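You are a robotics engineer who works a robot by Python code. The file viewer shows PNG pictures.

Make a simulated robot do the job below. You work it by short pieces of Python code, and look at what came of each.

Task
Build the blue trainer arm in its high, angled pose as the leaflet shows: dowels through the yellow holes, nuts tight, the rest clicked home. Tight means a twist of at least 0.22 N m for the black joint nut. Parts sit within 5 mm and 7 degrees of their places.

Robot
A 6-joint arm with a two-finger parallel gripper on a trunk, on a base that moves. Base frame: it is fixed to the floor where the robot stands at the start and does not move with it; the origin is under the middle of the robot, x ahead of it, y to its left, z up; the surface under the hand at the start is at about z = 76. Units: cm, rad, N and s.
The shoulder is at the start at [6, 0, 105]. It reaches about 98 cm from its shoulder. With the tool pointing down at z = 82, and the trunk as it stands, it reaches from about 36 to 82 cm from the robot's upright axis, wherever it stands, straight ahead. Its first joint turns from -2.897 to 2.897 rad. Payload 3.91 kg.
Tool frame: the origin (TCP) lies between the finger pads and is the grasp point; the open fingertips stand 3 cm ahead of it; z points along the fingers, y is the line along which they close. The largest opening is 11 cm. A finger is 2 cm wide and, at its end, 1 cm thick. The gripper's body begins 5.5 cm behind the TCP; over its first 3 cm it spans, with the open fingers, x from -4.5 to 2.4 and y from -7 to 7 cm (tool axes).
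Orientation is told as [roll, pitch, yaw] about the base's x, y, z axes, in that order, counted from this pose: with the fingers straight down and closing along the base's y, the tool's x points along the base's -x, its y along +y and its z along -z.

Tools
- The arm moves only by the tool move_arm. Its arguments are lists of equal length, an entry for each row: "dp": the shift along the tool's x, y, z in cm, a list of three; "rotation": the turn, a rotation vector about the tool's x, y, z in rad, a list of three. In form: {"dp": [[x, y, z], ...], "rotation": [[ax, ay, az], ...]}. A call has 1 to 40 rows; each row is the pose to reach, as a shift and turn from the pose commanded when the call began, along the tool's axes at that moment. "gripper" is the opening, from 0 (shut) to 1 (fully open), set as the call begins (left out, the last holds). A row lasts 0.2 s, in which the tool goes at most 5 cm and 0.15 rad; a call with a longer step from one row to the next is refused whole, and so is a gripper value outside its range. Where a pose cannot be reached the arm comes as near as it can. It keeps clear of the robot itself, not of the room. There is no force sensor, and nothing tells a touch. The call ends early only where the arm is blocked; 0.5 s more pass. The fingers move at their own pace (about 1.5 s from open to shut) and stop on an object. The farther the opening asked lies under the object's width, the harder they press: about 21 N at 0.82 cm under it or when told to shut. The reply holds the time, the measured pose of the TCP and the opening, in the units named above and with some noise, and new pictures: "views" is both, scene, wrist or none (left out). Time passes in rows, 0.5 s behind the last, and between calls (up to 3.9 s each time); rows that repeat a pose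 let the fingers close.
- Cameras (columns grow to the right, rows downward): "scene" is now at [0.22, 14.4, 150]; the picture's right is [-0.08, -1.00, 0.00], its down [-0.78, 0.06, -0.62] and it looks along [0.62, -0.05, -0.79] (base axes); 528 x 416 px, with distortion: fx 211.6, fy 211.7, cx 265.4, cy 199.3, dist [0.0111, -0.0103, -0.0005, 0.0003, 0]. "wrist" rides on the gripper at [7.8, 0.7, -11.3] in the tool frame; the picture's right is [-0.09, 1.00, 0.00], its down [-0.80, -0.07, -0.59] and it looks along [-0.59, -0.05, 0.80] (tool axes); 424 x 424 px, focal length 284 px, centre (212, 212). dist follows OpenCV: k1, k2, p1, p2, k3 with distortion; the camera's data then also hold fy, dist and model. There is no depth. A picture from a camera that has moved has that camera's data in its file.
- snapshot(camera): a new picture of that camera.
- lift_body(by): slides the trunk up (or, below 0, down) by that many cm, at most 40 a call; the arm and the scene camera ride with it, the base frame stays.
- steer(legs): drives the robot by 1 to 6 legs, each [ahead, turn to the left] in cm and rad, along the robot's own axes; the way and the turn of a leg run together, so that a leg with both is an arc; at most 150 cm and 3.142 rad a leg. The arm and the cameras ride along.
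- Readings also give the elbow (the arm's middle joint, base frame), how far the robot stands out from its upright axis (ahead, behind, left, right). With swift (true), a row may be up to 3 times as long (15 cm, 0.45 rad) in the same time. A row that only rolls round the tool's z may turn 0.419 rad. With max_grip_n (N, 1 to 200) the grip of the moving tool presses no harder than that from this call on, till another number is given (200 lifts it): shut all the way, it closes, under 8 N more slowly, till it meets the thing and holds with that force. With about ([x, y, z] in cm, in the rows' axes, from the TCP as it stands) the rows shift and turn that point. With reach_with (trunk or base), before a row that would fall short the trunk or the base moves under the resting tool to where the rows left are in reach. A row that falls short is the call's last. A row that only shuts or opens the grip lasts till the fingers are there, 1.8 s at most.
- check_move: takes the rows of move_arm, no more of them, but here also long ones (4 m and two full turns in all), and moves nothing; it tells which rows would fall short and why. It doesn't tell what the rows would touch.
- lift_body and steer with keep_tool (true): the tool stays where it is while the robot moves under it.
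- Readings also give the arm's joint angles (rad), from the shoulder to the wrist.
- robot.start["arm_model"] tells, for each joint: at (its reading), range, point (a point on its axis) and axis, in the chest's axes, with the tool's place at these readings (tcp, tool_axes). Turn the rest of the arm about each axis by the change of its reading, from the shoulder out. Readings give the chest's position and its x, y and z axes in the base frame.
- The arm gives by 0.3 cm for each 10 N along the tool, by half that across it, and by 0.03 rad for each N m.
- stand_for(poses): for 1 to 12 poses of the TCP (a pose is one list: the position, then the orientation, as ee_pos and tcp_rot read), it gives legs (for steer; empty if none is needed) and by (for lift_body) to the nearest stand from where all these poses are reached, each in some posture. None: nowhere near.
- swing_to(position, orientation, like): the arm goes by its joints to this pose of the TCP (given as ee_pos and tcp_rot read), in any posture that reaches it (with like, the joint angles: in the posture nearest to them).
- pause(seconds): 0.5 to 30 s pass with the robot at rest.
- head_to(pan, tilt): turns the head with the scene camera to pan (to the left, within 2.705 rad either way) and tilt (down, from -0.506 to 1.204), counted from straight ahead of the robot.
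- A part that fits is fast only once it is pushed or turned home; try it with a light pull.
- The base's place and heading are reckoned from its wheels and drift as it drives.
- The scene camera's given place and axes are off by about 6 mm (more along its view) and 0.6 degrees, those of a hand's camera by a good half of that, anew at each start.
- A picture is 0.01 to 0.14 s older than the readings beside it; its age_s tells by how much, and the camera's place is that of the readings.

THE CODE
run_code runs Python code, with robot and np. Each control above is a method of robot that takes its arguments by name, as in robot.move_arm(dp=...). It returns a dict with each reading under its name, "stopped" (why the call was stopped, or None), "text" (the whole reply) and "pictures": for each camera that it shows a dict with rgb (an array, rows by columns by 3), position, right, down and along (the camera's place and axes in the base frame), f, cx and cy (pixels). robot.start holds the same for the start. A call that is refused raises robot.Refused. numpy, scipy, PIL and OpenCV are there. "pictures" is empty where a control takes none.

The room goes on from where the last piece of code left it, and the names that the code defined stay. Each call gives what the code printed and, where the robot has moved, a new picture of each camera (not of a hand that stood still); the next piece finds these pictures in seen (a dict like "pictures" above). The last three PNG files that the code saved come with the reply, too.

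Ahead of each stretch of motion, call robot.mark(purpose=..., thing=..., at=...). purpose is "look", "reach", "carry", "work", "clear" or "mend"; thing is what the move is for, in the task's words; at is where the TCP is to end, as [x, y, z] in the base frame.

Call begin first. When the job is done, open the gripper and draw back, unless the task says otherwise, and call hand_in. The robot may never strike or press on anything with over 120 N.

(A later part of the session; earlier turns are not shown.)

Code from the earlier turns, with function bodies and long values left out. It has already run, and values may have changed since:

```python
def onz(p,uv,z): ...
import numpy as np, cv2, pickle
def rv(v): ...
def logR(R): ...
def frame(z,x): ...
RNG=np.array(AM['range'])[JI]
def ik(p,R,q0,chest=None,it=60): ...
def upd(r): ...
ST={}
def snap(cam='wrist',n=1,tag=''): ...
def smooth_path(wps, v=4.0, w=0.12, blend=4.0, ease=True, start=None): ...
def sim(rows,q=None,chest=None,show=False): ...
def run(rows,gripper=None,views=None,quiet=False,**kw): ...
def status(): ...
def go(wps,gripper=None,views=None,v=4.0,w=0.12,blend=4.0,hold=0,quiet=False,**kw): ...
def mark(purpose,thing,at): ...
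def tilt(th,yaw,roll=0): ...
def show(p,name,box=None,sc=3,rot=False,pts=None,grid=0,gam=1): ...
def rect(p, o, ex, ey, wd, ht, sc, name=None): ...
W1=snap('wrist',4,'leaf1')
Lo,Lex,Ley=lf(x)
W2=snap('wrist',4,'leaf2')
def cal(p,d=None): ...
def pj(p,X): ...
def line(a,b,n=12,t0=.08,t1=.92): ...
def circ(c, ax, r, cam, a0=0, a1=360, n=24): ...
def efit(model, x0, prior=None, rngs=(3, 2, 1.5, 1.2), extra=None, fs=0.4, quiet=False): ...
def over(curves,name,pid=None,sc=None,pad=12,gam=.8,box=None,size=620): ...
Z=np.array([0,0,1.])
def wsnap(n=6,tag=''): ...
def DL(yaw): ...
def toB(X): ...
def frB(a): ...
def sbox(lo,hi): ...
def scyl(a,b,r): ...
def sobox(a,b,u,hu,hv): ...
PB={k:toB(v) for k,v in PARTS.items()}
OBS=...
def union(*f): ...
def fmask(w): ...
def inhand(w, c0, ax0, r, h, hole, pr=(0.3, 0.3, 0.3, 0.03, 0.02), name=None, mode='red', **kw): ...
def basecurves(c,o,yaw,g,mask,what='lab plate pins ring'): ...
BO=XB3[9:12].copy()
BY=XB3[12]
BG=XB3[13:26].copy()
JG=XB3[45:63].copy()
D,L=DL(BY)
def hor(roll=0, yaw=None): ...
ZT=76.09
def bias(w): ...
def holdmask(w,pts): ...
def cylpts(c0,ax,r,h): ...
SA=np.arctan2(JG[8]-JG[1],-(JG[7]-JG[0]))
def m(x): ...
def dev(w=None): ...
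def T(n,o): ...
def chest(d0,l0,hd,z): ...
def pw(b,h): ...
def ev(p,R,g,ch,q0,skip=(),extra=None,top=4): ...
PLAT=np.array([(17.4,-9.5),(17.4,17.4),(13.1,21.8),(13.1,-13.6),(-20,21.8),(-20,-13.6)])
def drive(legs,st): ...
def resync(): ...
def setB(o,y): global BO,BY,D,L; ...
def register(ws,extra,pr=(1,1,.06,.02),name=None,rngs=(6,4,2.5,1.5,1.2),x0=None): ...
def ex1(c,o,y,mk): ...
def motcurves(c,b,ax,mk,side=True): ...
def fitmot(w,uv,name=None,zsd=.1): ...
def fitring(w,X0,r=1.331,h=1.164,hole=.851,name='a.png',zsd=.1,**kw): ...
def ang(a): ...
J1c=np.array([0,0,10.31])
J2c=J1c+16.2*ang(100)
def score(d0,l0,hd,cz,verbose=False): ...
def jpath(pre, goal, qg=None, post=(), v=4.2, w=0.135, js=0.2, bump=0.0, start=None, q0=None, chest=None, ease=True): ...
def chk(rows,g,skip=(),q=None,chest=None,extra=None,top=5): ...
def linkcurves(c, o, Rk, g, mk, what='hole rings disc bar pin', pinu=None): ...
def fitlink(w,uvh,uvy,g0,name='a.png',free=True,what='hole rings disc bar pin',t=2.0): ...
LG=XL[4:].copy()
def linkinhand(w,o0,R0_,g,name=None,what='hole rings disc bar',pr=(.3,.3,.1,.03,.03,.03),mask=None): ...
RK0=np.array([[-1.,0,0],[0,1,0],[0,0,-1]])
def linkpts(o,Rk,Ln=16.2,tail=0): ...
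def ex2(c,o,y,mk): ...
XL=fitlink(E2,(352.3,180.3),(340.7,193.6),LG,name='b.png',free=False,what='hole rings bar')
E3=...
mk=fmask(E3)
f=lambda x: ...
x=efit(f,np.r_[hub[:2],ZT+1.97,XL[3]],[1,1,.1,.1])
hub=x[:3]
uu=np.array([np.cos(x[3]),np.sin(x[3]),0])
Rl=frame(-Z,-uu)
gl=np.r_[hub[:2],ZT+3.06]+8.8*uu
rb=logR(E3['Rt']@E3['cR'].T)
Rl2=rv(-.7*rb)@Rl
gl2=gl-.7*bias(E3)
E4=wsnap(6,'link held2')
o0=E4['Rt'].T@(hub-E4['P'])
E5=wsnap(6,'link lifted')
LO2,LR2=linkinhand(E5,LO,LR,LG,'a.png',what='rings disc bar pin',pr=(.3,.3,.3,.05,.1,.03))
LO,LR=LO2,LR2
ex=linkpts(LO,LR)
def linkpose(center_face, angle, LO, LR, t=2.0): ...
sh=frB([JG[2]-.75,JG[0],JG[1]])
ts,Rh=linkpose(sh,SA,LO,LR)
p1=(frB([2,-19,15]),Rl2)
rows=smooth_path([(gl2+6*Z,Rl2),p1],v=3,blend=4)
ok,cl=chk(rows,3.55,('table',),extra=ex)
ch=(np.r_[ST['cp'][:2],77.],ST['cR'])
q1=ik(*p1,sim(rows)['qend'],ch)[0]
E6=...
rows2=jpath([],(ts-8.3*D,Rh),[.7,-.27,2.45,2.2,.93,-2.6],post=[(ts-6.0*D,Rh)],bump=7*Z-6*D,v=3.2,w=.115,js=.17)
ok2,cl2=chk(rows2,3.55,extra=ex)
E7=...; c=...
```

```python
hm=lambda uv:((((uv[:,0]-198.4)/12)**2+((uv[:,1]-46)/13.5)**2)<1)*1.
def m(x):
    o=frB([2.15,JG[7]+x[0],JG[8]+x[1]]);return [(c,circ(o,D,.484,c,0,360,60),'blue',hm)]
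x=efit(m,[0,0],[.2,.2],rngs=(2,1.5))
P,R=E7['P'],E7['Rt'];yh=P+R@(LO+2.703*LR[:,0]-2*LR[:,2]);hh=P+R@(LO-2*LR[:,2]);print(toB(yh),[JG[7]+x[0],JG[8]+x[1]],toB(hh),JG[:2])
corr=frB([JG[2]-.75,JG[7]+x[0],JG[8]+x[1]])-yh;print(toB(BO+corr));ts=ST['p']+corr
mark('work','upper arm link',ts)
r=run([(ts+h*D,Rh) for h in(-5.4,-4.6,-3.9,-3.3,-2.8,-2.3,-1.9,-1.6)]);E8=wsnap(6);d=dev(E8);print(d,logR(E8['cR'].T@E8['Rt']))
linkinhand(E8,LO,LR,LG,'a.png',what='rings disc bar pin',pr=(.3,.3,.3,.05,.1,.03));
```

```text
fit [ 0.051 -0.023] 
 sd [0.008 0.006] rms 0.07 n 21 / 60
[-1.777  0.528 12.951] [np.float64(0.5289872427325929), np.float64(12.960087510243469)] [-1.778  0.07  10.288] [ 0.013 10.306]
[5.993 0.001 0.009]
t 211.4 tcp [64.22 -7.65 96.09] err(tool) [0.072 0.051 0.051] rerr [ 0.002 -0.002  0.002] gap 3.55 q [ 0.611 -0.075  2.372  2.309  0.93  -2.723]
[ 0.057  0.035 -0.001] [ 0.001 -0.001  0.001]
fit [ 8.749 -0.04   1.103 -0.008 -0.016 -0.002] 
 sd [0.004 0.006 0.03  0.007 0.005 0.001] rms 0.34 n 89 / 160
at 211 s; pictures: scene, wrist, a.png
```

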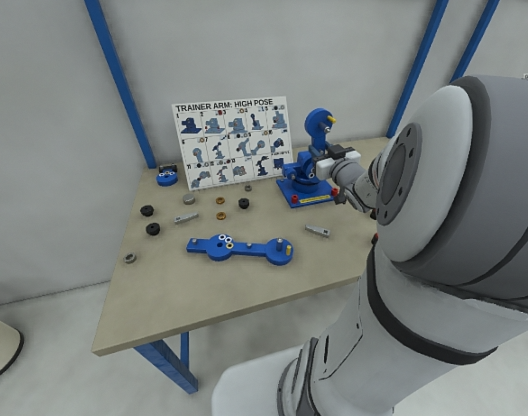

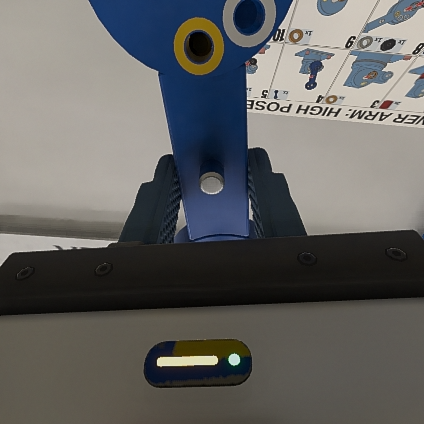

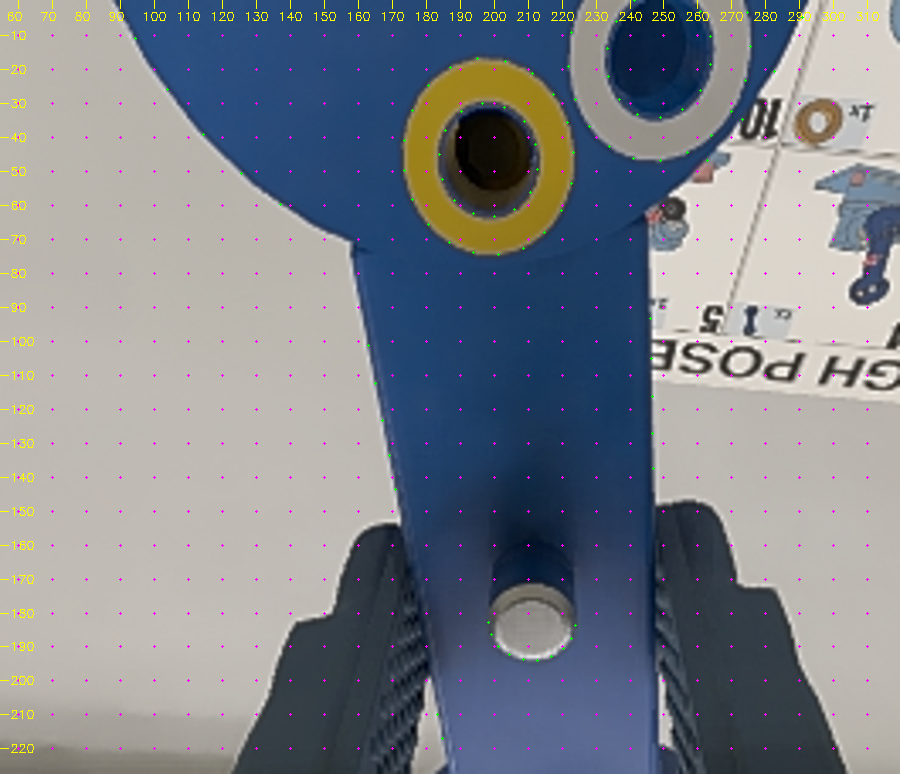

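```python
r=run([(ts+h*D,Rh) for h in(-1.2,-.8,-.4,-.1,.15,.35,.35)]);E9=wsnap(6);d=dev(E9);print(d,logR(E9['cR'].T@E9['Rt']))
a,b=linkinhand(E9,LO,LR,LG,'a.png',what='rings disc bar pin',pr=(.3,.3,.3,.05,.1,.03));print(toB(E9['P']+E9['Rt']@a))
```

```text
t 212.9 tcp [65.83 -7.21 96.15] err(tool) [ 0.     0.106 -0.231] rerr [0.001 0.006 0.   ] gap 3.55 q [ 0.576 -0.044  2.332  2.339  0.899 -2.738]
[-0.019  0.008 -0.179] [0.001 0.005 0.   ]
fit [ 8.73  -0.022  0.966 -0.006 -0.001  0.001] 
 sd [0.004 0.006 0.031 0.006 0.005 0.001] rms 0.4 n 90 / 160
[ 2.262  0.044 10.342]
at 213 s; pictures: scene, wrist, a.png
```

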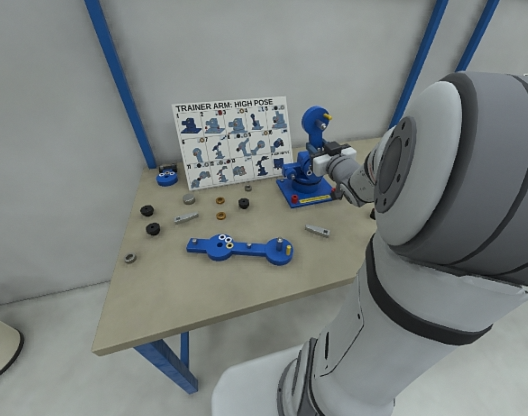

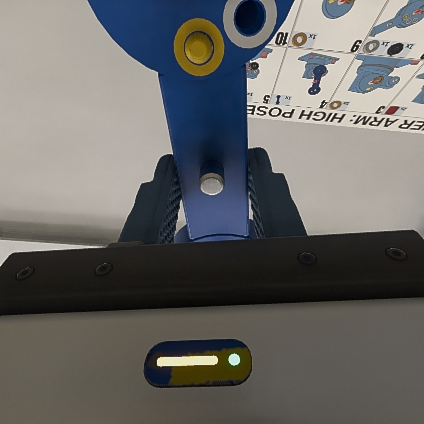

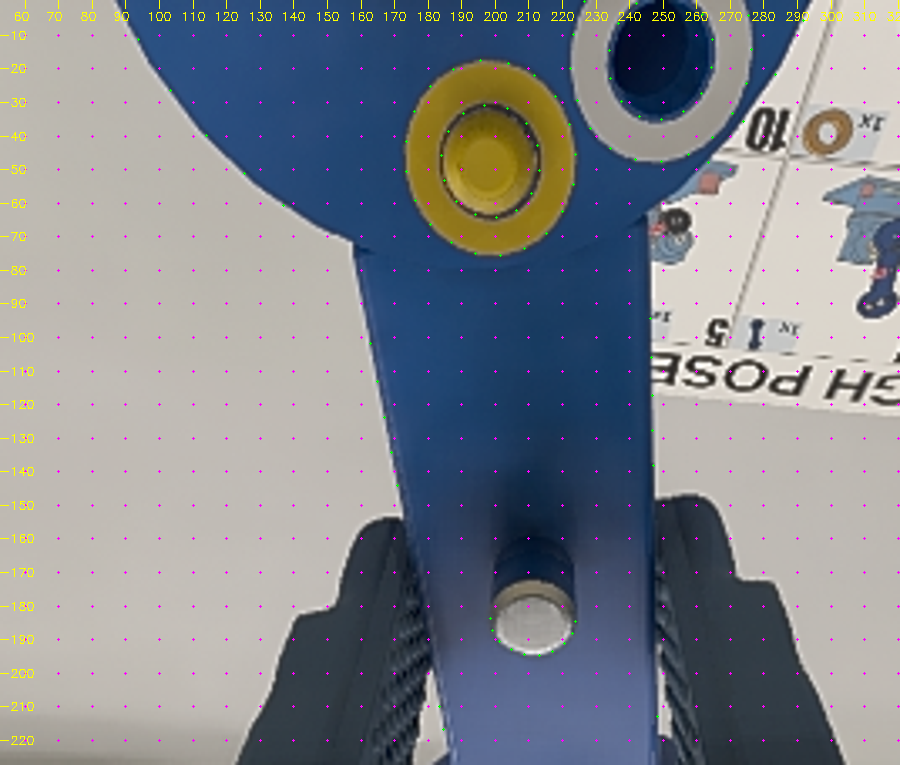

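```python
mark('clear','upper arm link',ts-8*D)
r=run([(ts+.12*D,Rh)]);r=run([(ts+.12*D,Rh)],gripper=.47)
def linkobs(c,a,d0,Ln=16.2,tail=0):
    e=c+Ln*ang(a);dd=np.array([1.,0,0])
    return union(scyl(c+d0*dd,c+(d0+2)*dd,3.8),scyl(e+d0*dd,e+(d0+2)*dd,3.8),sobox(c-tail*ang(a)+(d0+1)*dd,e+(d0+1)*dd,dd,1,1.8),scyl(c+8.1*ang(a)+(d0-1.25)*dd,c+8.1*ang(a)+d0*dd,.6))
def shaftobs(c,a,d0):
    dd=np.array([1.,0,0]);return union(scyl(c+(d0-3.67)*dd,c+d0*dd,.8),scyl(c+(d0-4.67)*dd,c+d0*dd,.4),scyl(c+2.72*ang(a)+(d0-3.07)*dd,c+2.72*ang(a)+d0*dd,.48))
OBS['link1']=linkobs(J1c,100,2.25);OBS['shaft2']=shaftobs(J2c,40,2.25)
def drive(legs,st):
    d,l,h=st;worst=-99;leg=99;SQ=np.array([[x,y] for x in np.linspace(-26.3,26.3,21) for y in(-26.4,26.4)]+[[x,y] for y in np.linspace(-26.3,26.3,21) for x in(-26.3,26.3)]);PL=np.r_[PLAT,[(-25,-14),(-25,7)]]
    for a,t in legs:
        for k in range(50):
            h+=t/100;d+=a/50*np.cos(h);l+=a/50*np.sin(h);h+=t/100;Rm_=rv([0,0,h])[:2,:2]
            worst=max(worst,(d+(PL@Rm_.T)[:,0]).max());X=SQ@Rm_.T+[d,l];leg=min(leg,sbox([-26,55.2,-1],[-20,60,1])(np.c_[X,np.zeros(len(X))]).min())
        print('  ',round(d,1),round(l,1),round(h,3),'trunk',round(worst,1),'leg gap',round(leg,1))
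st0=(*toB(ST['cp'])[:2],np.arctan2(ST['cR'][1,0],ST['cR'][0,0])-BY);print(st0)
legs=[[-10,-.9],[-9.5,0],[0,1.25],[11.5,-.33]];drive(legs,st0)
tp=(frB([-12,-4,22]),tilt(np.radians(12),BY-.6))
rows=jpath([(ts-6*D,Rh)],tp,[.6,-.1,2,0,1,0],bump=2*Z-3*D);ok,cl=chk(rows,5.2)
```

```text
t 213.3 tcp [65.81 -7.23 96.14] err(tool) [ 0.014  0.093 -0.025] rerr [-0.001  0.002  0.001] gap 3.55 q [ 0.579 -0.044  2.334  2.337  0.906 -2.738]
t 214.1 tcp [65.89 -7.28 95.97] err(tool) [0.193 0.056 0.04 ] rerr [ 0.002  0.    -0.   ] gap 5.13 q [ 0.579 -0.042  2.335  2.34   0.911 -2.742]
(np.float64(-51.92358794326032), np.float64(19.92913900550198), np.float64(-0.02244768094896915))
   -60.5 24.3 -0.922 trunk -33.2 leg gap 9.9
   -66.3 31.9 -0.922 trunk -33.2 leg gap 9.9
   -66.3 31.9 0.328 trunk -33.2 leg gap 9.3
   -55.0 33.8 -0.002 trunk -33.2 leg gap 2.6
n 18 err 0.0 q [ 0.59 -0.09  1.72  0.    1.3  -0.01] step [0.09 0.07 0.07 0.17 0.04 0.19] marg 0.13 2 minJ6 0.91 
    [(0.8, 'link1*', 'tip', 0), (4.1, 'shaft2', 'body', 17), (5.0, 'disc*', 'tip', 0), (5.2, 'dowel*', 'tip', 0), (5.3, 'tower*', 'tip', 0)]
at 214 s; pictures: scene, wrist
```

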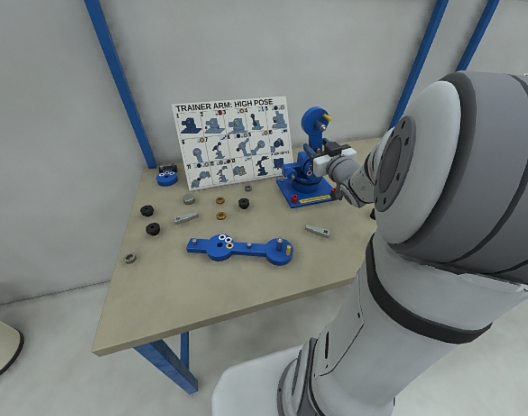

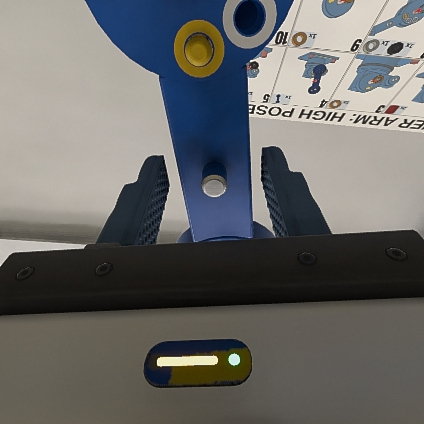

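```python
r=run(rows)
mark('reach','spacer',pw(PB['ringC'],3))
r=robot.steer(legs=legs[:3]);upd(r);st0=(*toB(ST['cp'])[:2],np.arctan2(ST['cR'][1,0],ST['cR'][0,0])-BY);print(r['stopped'],st0)
if not r['stopped']:
    last=[[(-56.2-st0[0])/np.cos(st0[2]/2),-st0[2]]];drive(last,st0)
    r=robot.steer(legs=last);upd(r);print(r['stopped'],toB(ST['cp']),np.arctan2(ST['cR'][1,0],ST['cR'][0,0])-BY);G1=resync()
```

```text
t 218.2 tcp [ 54.42 -15.62  99.15] err(tool) [-0.159  0.127  0.13 ] rerr [0.004 0.004 0.001] gap 5.13 q [ 0.586 -0.091  1.721 -0.002  1.306 -0.007]
None (np.float64(-66.16819603746082), np.float64(30.59804898931182), np.float64(0.32625222256550307))
   -56.2 32.2 -0.0 trunk -38.8 leg gap 3.9
None [-56.357  33.484   0.306] 0.0050161831660398
at 227 s; pictures: scene, wrist
```

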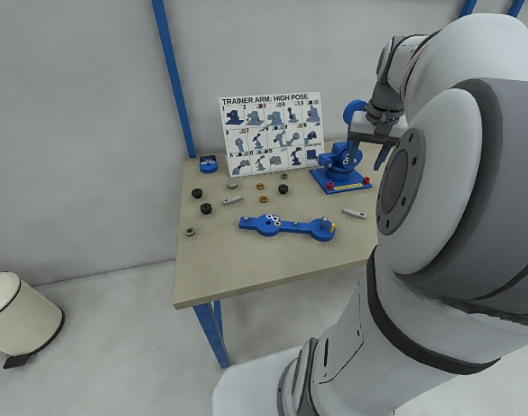

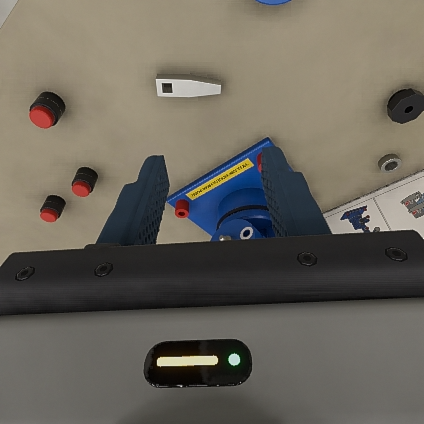

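```python
def ex3(c,o,y,mk):
    Dd,Ll=DL(y);P=lambda d,l,z:o+d*Dd+l*Ll+z*Z
    return basecurves(c,o,y,BG,mk,'lab')+[(c,line(P(BG[3],-9,-BG[5]),P(BG[3],9,-BG[5]),20),'blue',mk),(c,line(P(0,-BG[2],0),P(10,-BG[2],0)),'blue',mk)]
g1=cal(G1);A=onz(g1,(253,164),BO[2]);print(toB(A),toB(onz(g1,(181.5,212.5),BO[2]+2.16)))
o0=onz(g1,(181.5,212.5),BO[2]+2.16)-.49*D+7.61*L
x=register([G1],ex3,name='a.png',x0=np.r_[o0[:2],BO[2],BY],rngs=(4,3,2,1.5,1.2));setB([x[0],x[1],BO[2]],x[3]);print(toB(ST['cp']))
Rr=tilt(0,BY-.85);gr=pw(PB['ringC'],3.08)
rows=smooth_path([(frB([-9,-8,16]),tilt(.05,BY-.8)),(gr+7*Z,Rr),(gr+3.5*Z,Rr)],blend=6);ok,cl=chk(rows,4.4,('table',));print(ik(gr,Rr,sim(rows)['qend']))
if ok and cl>1.5:
    mark('reach','spacer',gr);r=run(rows,gripper=.38);G2=wsnap(6,'ringC pre');X=fitring(G2,pw(PB['ringC'],0),name='b.png');print(toB(X),bias(G2))
```

```text
[0.588 5.416 0.   ] [ 0.246 -7.768  2.16 ]
shift [ 0.035 -0.366 -0.004] -0.0044 sd [0.067 0.058 0.051 0.002] rms 0.1 89.0 92
[-56.456  33.602   0.306]
n 12 err 0.0 q [ 0.84  0.95  0.57 -0.    1.62  0.02] step [0.04 0.19 0.3  0.   0.13 0.01] marg 0.28 4 minJ6 1.3 
    [(1.9, 'shaft2', 'body', 3), (2.5, 'ringC*', 'tip', 11), (5.0, 'link1', 'body', 4), (6.2, 'motC*', 'finger', 11), (6.7, 'shaft2*', 'finger', 3)]
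(array([ 0.836,  0.933,  0.704, -0.   ,  1.505,  0.023]), np.float64(3.222253069507781e-07))
t 229.5 tcp [ 67.3  -28.41  82.73] err(tool) [-0.019  0.017 -0.06 ] rerr [ 0.001  0.003 -0.003] gap 4.15 q [0.836 0.955 0.567 0.    1.621 0.021]
fit [ 67.276 -28.278  76.045] 
 sd [0.016 0.014 0.047] rms 0.31 n 64 / 64
[ -1.97  -18.869  -1.199] [-0.004  0.001 -0.017]
at 229 s; pictures: scene, wrist, a.png, b.png
```

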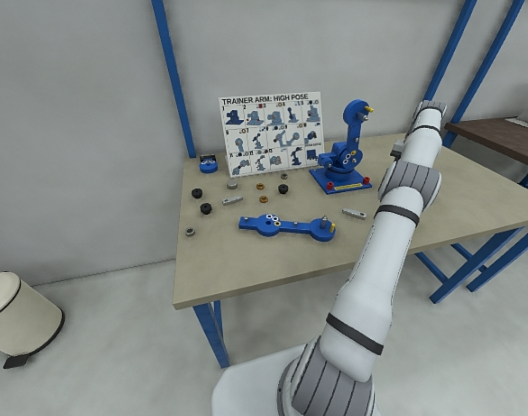

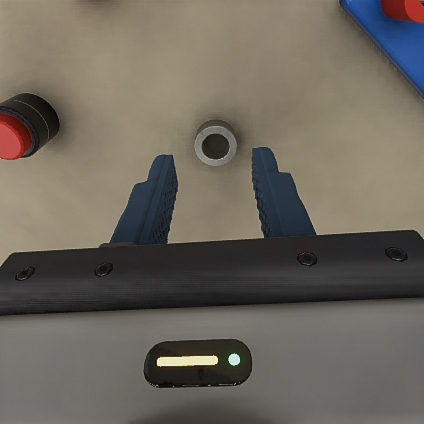

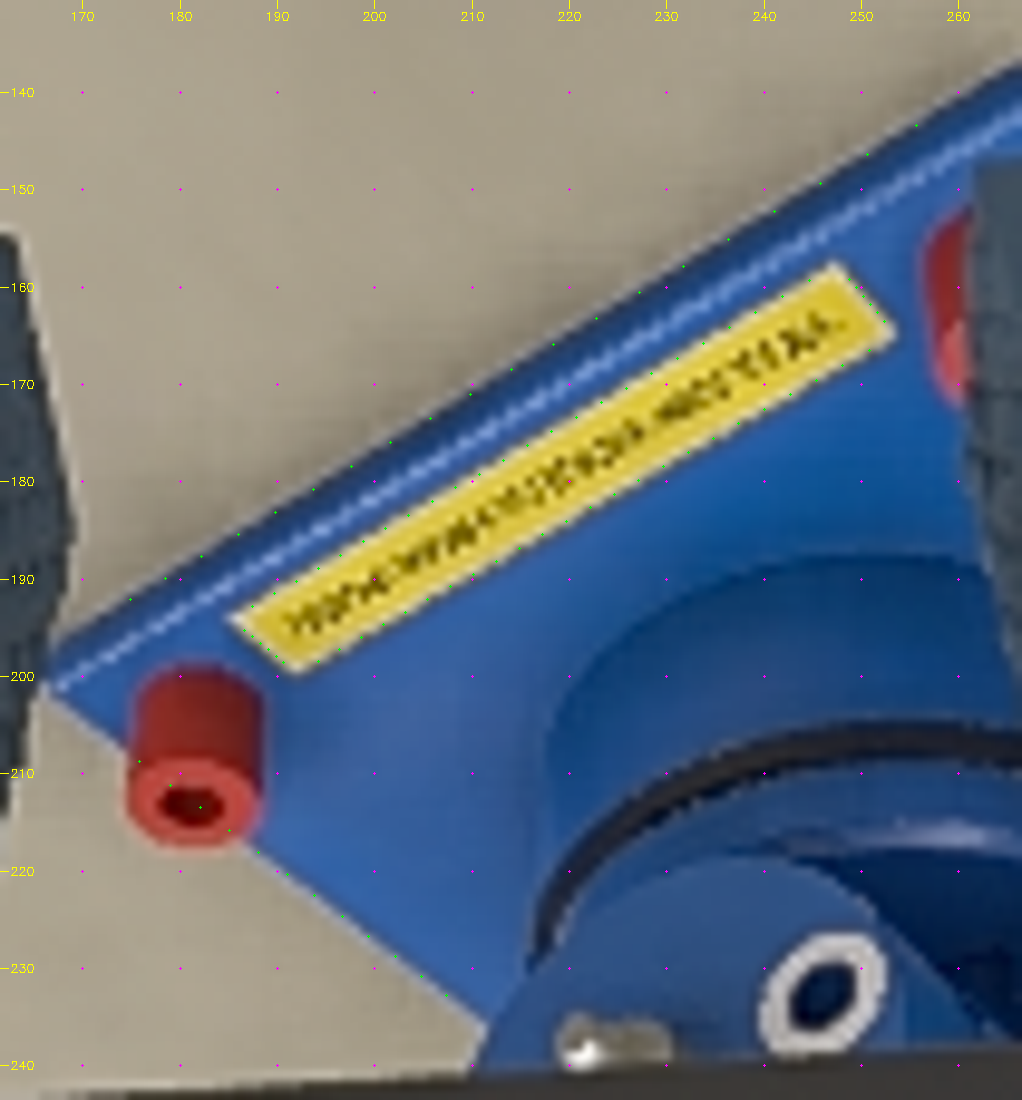

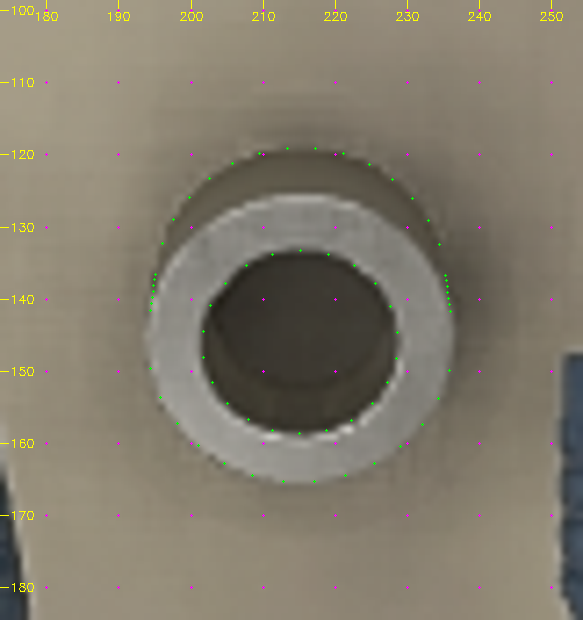

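```python
def grab(X,R,w,h,thing,opening,xo=0.):
    rb=logR(w['Rt']@w['cR'].T);R2=rv(-.6*rb)@R;g=np.r_[X[:2],ZT+h]-xo*R[:,0]-.7*bias(w)
    mark('reach',thing,g);go([(g,R2)],v=2.,gripper=opening/11,quiet=True);run([(g,R2)],gripper=0,max_grip_n=200);w2=wsnap(6,thing+' held')
    print('gap',ST['gap'],'bias',bias(w2));return w2,w2['Rt'].T@(np.r_[X[:2],ZT]-w2['P'])
G3,c0=grab(X,Rr,G2,3.08,'spacer',3.7);print(c0)
HC,HA=inhand(G3,c0,-Z,1.331,1.164,.851,pr=(.3,.3,.04,.01,.01),mode='rgb',side=False,near=False,name='a.png');OBS.pop('ringC')
Rh=hor(0);ts=frB(J1c+[2.3,0,0])-Rh@HC
rows=jpath([(ST['p']+4*Z,ST['R'])],(ts-9.5*D+.7*Z,Rh),[.9,0,2.3,2.1,1.3,.5],post=[(ts-6.5*D,Rh)],bump=3*Z-4*D);ok,cl=chk(rows,2.6,('table',))
if ok and cl>1.5 and 2.4<ST['gap']<2.7:
    mark('carry','spacer',ts);r=run(rows);G4=wsnap(8,'spacer1 standoff');show(G4,'b.png',(130,20,300,210),6,grid=10,gam=.8)
```

```text
t 231.4 tcp [ 67.3  -28.3   79.16] err(tool) [-0.029 -0.004  0.022] rerr [ 0.002  0.004 -0.005] gap 2.56 q [0.834 0.934 0.705 0.    1.506 0.023]
gap 2.56 bias [ 0.02  -0.021 -0.008]
[0.024 0.007 3.084]
fit [ 0.042  0.003  3.015  0.    -0.   ] 
 sd [0.022 0.009 0.037 0.007 0.008] rms 0.18 n 48 / 50
n 23 err 0.0 q [0.99 0.3  2.2  2.06 1.23 0.56] step [0.05 0.06 0.1  0.12 0.07 0.03] marg 0.35 2 minJ6 1.23 
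    [(3.6, 'motA', 'house', 22), (4.2, 'motB*', 'tip', 4), (4.6, 'stud*', 'tip', 22), (5.5, 'shaft*', 'tip', 22), (6.0, 'jawA', 'body', 22)]
t 236.5 tcp [ 58.02 -10.97  87.41] err(tool) [-0.102 -0.052  0.039] rerr [-0.     0.    -0.003] gap 2.56 q [0.986 0.297 2.197 2.065 1.227 0.555]
at 236 s; pictures: scene, wrist, a.png, b.png
```

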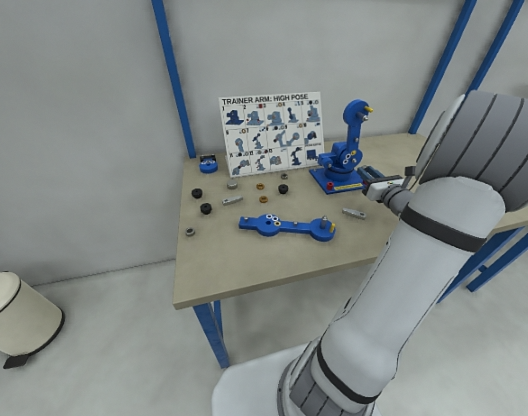

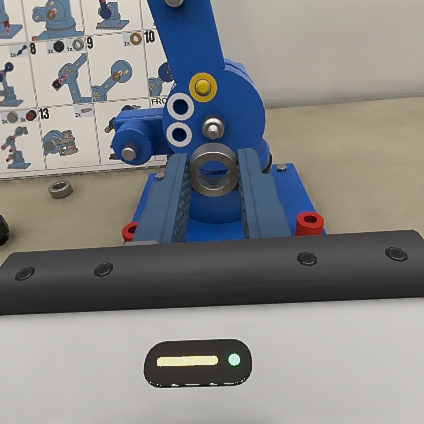

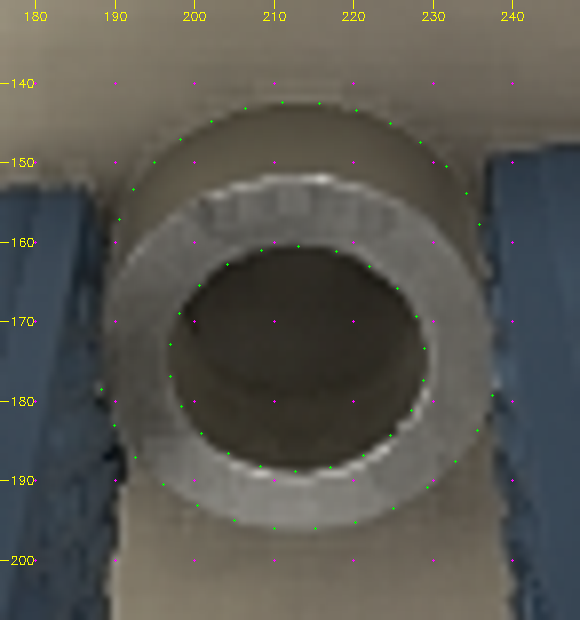

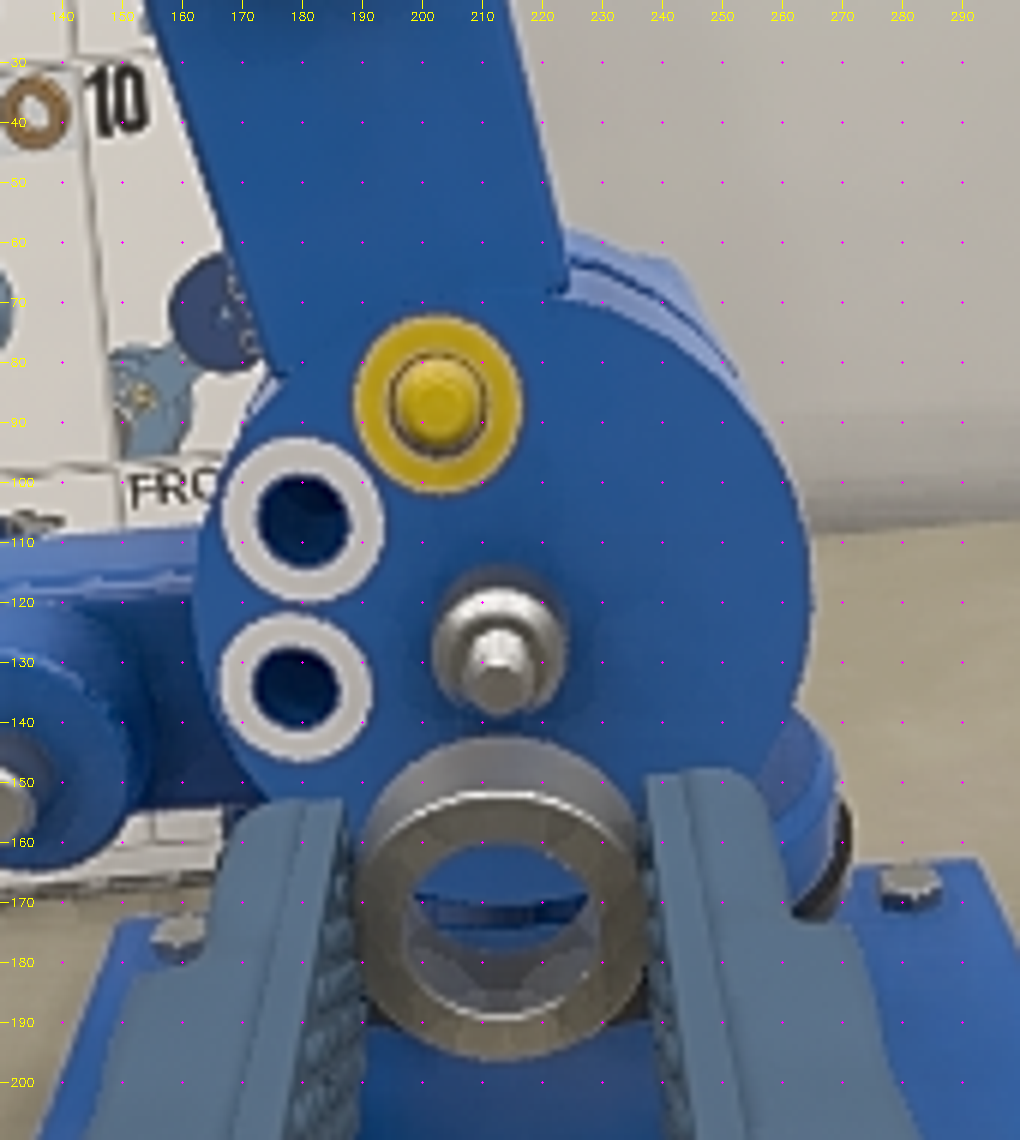

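```python
def linkR(angle):
    u=-np.cos(angle)*L+np.sin(angle)*Z;return np.c_[u,np.cross(-D,u),-D]
def fithub(w,cB,angle,g,mk,what='rings disc bar',name=None,pd=.12):
    c=cal(w);Rk=linkR(np.radians(angle));f=lambda x:linkcurves(c,frB(x[:3]),rv(x[3]*L+x[4]*Z-x[5]*D)@Rk,g,mk,what)
    x=efit(f,np.r_[cB,0,0,0],[pd,.3,.3,.015,.015,.03],rngs=(4,3,2,1.5,1.2))
    if name:over(f(x),name,size=900)
    return x
mk=holdmask(G4,cylpts(HC,HA,1.33,1.17));x=fithub(G4,J1c+[2.3,0,0],100,LG,mk,name='a.png')
HC2,_=inhand(G4,HC,HA,1.331,1.164,.851,pr=(.3,.3,.03,.01,.01),mode='rgb',side=False,near=False);HC=np.array([.03,0,3.05])
print(toB(G4['P']+G4['Rt']@HC))
```

```text
fit [ 2.197  0.021 10.233  0.001  0.002  0.013] 
 sd [0.035 0.005 0.01  0.008 0.009 0.002] rms 0.21 n 133 / 150
fit [ 0.09   0.01   2.925 -0.002 -0.001] 
 sd [0.022 0.009 0.039 0.008 0.008] rms 0.41 n 49 / 50
[-4.159 -0.017 10.233]
at 236 s; pictures: a.png
```

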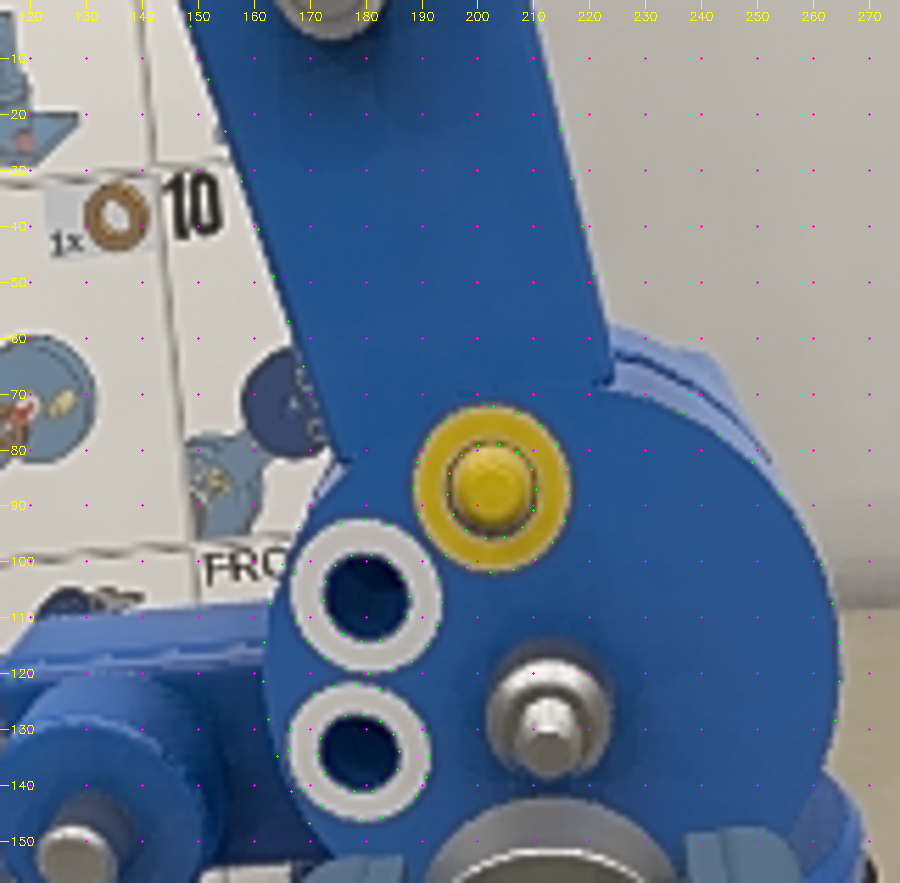

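```python
def push(ts,R,hs,views=True):
    r=run([(ts+h*D,R) for h in hs],quiet=True);w=wsnap(6);print('give',dev(w),'rot',logR(w['cR'].T@w['Rt']),'gap',ST['gap']);return w
ts=ST['p']+frB([2.25,.02,10.27])-(G4['P']+G4['Rt']@HC)
mark('work','spacer',ts)
w=push(ts,Rh,(-5.7,-4.4,-3.1,-2.1,-1.4,-1.0,-.6,-.2,.2,.5,.5));print(toB(w['P']+w['Rt']@HC));G5=w
show(w,'a.png',(130,60,300,230),6,grid=10,gam=.8);
```

```text
give [-0.036  0.009 -0.643] rot [ 0.001  0.001 -0.003] gap 2.56
[ 2.102  0.033 10.302]
at 239 s; pictures: scene, wrist, a.png
```

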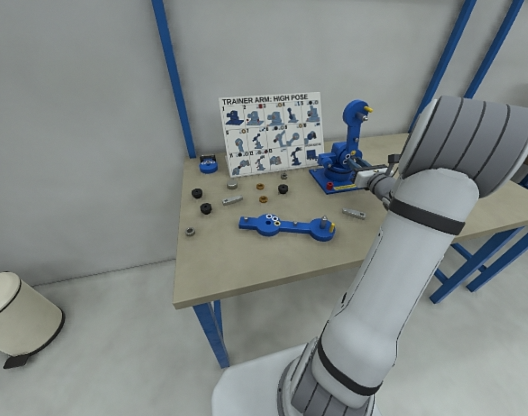

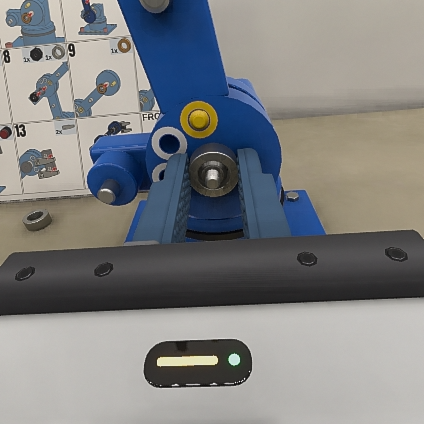

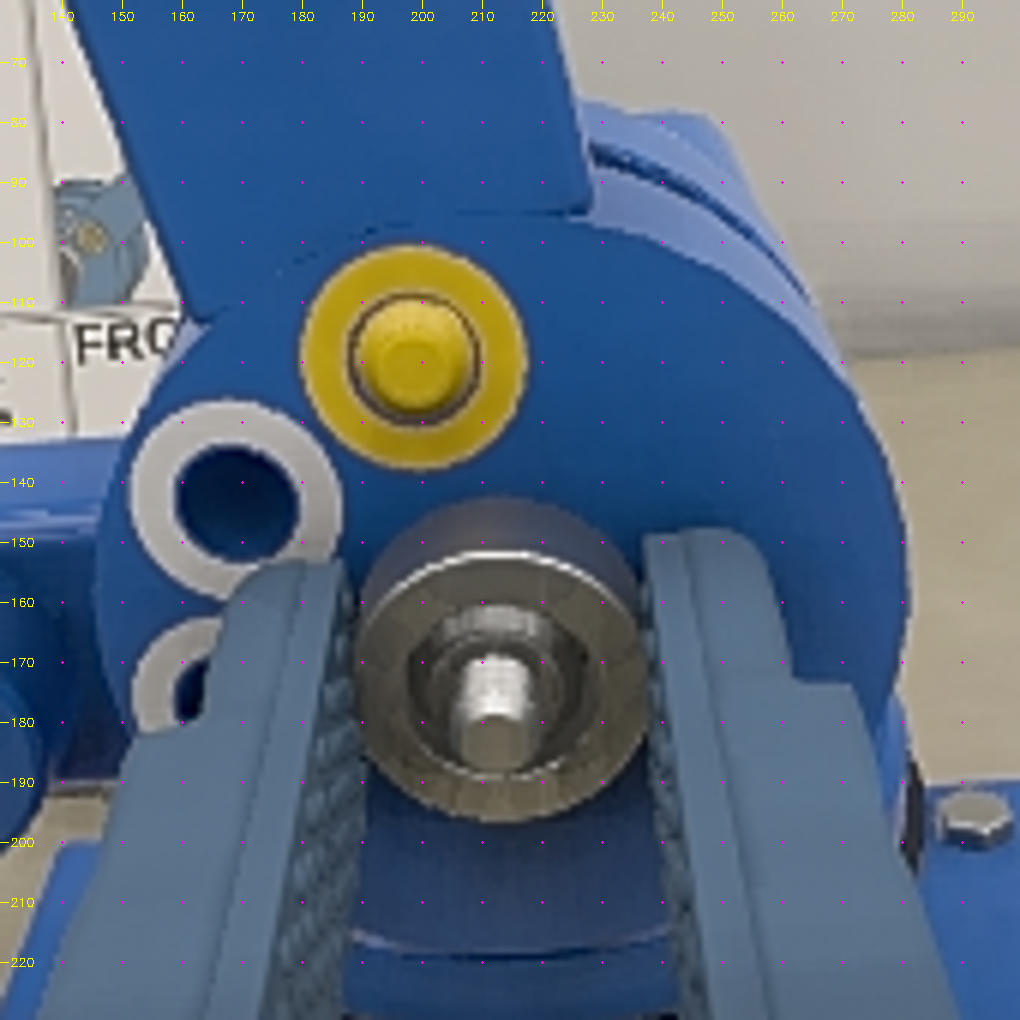

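```python
import inspect,types
G=globals()
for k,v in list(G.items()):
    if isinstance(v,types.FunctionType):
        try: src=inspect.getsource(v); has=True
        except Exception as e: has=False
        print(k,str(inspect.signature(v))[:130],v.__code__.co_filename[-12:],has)
print(list(OBS))
print({k:np.round(v,1).tolist() for k,v in PB.items()})
print(LG)
status()
```

```text
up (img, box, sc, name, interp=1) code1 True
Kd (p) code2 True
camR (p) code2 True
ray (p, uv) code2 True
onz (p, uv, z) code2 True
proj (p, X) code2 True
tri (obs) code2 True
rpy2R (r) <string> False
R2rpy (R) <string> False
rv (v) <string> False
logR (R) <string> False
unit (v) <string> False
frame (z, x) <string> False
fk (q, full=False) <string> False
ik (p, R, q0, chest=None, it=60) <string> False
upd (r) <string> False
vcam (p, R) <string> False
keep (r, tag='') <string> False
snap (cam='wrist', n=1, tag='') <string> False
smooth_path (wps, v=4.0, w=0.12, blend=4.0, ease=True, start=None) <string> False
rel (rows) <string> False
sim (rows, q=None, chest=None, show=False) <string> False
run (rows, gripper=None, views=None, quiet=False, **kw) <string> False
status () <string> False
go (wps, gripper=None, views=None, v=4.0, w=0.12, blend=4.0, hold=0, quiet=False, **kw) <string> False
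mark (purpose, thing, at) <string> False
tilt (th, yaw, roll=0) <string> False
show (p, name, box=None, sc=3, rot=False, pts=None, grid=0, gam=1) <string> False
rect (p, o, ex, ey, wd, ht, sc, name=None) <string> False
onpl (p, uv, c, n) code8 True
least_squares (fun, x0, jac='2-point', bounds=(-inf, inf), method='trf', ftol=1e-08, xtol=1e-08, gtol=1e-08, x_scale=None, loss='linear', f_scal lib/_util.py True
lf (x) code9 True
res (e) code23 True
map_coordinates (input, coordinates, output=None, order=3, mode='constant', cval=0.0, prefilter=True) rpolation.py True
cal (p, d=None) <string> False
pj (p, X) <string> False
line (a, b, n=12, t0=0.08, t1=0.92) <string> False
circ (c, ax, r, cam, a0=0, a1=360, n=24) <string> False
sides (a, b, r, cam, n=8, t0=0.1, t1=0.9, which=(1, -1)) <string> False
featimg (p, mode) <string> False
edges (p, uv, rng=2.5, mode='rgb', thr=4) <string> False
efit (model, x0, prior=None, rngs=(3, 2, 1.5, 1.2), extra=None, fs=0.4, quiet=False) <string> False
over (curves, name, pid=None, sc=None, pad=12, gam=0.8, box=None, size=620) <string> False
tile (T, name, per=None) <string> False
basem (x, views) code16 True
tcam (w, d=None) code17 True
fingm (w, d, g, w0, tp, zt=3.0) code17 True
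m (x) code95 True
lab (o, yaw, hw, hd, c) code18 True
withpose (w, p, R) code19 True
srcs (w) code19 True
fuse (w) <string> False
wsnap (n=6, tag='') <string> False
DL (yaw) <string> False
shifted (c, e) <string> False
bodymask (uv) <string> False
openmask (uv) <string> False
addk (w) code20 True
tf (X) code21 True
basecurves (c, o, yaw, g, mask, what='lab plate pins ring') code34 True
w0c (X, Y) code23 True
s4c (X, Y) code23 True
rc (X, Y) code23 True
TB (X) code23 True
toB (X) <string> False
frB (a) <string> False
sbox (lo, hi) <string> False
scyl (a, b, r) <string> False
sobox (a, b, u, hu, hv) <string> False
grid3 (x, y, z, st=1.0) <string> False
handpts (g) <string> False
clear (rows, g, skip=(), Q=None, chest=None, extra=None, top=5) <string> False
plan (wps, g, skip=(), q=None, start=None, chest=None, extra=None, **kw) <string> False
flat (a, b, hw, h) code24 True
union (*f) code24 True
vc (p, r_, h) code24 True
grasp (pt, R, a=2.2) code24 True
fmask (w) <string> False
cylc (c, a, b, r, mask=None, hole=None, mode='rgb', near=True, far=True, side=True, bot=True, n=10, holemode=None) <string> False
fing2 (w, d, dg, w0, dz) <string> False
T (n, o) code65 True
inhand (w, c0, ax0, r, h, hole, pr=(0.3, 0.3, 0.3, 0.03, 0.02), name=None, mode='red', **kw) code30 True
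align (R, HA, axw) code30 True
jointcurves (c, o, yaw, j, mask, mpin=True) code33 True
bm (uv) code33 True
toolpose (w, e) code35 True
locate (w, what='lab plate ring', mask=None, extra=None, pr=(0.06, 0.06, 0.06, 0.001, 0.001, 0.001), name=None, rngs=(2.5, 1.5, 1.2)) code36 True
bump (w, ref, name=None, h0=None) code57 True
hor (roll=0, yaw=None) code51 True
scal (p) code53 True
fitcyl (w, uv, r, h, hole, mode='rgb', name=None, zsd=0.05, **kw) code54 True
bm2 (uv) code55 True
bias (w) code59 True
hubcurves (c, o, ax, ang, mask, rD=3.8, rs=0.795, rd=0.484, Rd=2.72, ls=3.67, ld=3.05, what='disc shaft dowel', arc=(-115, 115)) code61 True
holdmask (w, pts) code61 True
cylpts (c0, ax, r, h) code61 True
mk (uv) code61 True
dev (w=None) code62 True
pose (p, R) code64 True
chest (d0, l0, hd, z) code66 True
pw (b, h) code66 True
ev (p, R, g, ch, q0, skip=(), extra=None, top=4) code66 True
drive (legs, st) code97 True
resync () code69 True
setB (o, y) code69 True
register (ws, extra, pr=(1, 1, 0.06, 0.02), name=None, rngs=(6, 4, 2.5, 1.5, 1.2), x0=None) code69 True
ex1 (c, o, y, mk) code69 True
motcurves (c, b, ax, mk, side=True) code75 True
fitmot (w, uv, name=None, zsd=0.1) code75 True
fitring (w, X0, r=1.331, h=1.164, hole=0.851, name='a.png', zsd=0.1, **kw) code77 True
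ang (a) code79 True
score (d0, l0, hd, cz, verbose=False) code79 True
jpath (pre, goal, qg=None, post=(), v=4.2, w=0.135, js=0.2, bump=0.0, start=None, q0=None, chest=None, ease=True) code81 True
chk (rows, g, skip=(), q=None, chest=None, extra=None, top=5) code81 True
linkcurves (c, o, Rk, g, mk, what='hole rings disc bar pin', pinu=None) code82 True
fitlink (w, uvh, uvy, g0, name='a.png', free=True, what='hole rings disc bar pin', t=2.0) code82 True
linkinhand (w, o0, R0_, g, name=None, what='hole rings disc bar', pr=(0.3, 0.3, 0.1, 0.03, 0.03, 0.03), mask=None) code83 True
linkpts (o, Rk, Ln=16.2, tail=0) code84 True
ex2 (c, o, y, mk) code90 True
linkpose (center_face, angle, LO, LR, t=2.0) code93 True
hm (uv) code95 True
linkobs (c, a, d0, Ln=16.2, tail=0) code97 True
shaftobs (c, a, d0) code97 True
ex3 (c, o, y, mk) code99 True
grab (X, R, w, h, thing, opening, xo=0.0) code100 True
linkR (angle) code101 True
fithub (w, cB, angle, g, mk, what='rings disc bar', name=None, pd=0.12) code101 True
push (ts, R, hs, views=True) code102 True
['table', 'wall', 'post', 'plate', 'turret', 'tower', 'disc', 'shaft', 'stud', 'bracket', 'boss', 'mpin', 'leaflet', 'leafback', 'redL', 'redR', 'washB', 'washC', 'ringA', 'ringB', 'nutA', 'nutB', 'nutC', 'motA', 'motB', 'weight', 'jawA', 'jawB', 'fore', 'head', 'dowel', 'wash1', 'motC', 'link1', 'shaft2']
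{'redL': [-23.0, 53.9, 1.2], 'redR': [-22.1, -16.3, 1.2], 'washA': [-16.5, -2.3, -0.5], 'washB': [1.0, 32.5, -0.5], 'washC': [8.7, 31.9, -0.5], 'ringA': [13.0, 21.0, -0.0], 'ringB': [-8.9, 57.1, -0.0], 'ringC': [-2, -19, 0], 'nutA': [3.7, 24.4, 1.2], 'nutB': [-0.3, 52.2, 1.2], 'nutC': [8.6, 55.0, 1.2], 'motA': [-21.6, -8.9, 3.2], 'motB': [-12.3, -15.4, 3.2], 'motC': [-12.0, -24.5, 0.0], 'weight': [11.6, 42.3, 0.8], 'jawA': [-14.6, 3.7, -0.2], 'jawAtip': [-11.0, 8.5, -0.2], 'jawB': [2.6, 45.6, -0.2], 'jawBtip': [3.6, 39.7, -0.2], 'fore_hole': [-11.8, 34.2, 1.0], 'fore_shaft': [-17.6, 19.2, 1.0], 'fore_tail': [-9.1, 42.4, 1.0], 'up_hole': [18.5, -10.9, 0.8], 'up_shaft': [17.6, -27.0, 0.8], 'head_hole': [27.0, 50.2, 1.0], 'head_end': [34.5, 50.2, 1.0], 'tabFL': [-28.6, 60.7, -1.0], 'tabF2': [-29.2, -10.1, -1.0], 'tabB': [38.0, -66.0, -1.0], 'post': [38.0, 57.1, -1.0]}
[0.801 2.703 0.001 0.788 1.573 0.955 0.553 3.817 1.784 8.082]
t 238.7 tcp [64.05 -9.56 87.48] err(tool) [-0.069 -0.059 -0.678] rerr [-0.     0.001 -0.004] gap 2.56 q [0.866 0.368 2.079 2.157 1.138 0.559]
at 239 s; pictures: none, as the robot has not moved
```

```python
s=snap('scene',4);w=wsnap(4)
show(s,'a.png',sc=2,gam=.85);show(w,'b.png',sc=2,gam=.85)
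print(Lo,Lex,Ley)
```

```text
[86.196 38.802 99.352] [ 0.24  -0.971  0.   ] [-0.493 -0.122 -0.861]
at 239 s; pictures: a.png, b.png
```

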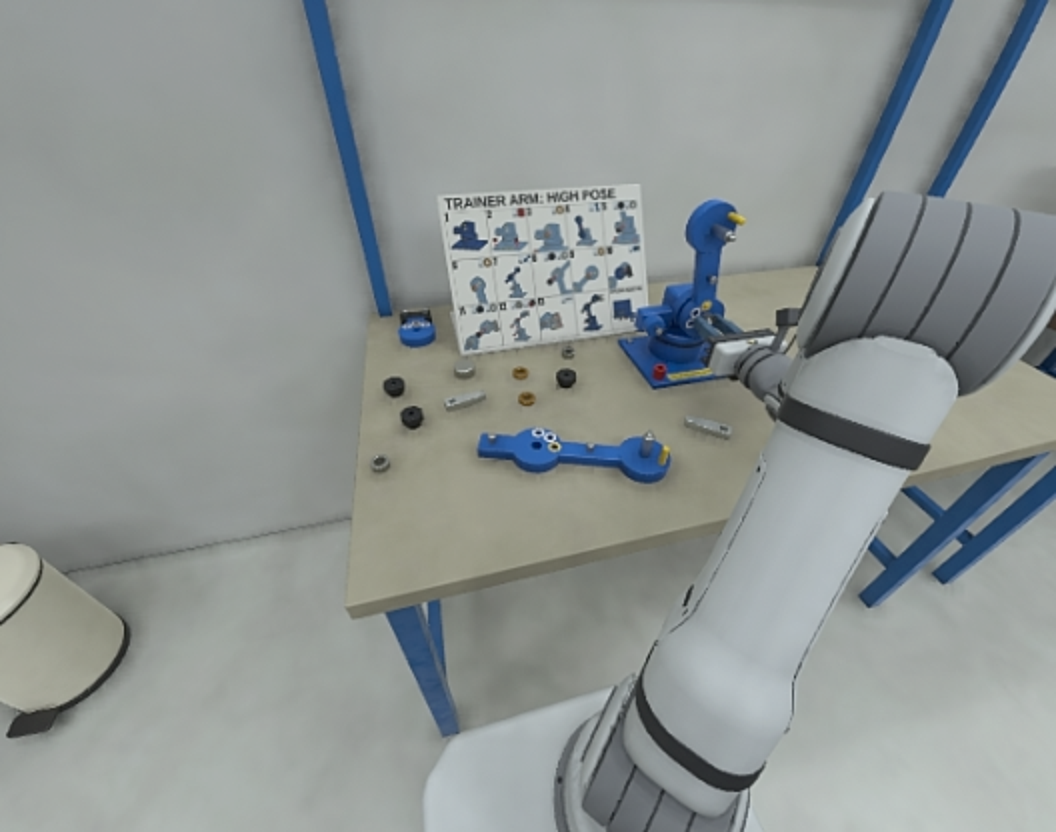

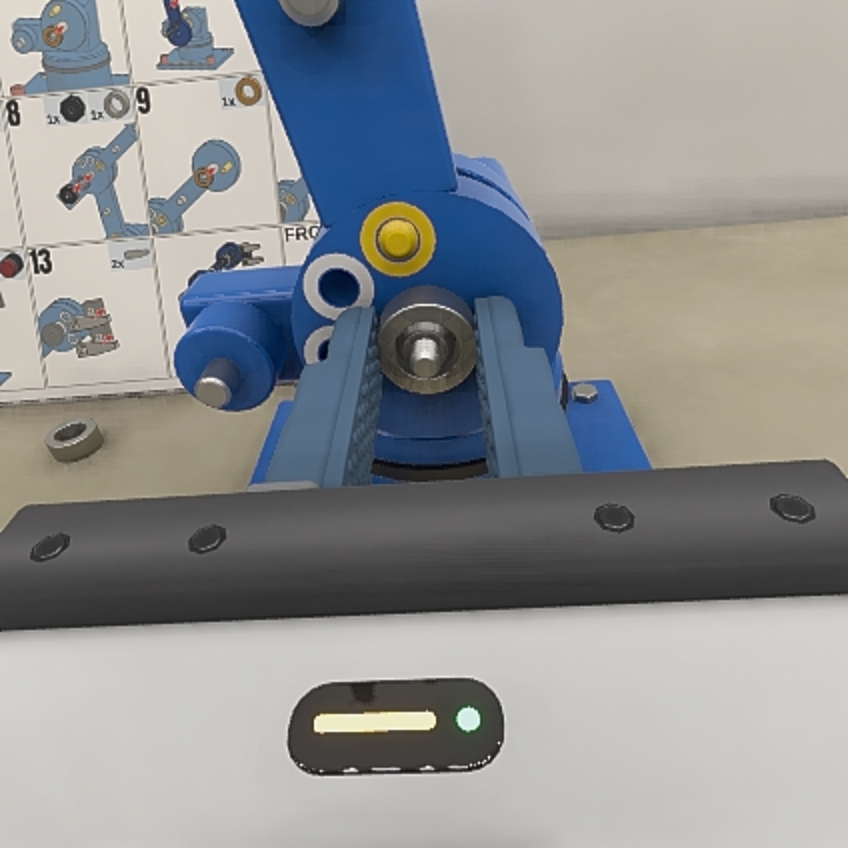

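```python
print(RNG)
def panel(P,i,j,sc=60):
    return rect(P,Lo+Lex*(PX0+8.14*j)+Ley*(PY0+8.88*i),Lex,Ley,8.6,9.3,sc)
a=rect(W2,Lo+Lex*-1+Ley*-1,Lex,Ley,46,33,28,'a.png')
a=rect(W1,Lo+Lex*-1+Ley*-1,Lex,Ley,46,33,28,'b.png')
```

```text
[[-2.862  2.862]
 [-1.466  2.059]
 [ 0.035  2.566]
 [-2.862  2.862]
 [-2.007  2.007]
 [-3.002  3.002]]
at 239 s; pictures: a.png, b.png
```

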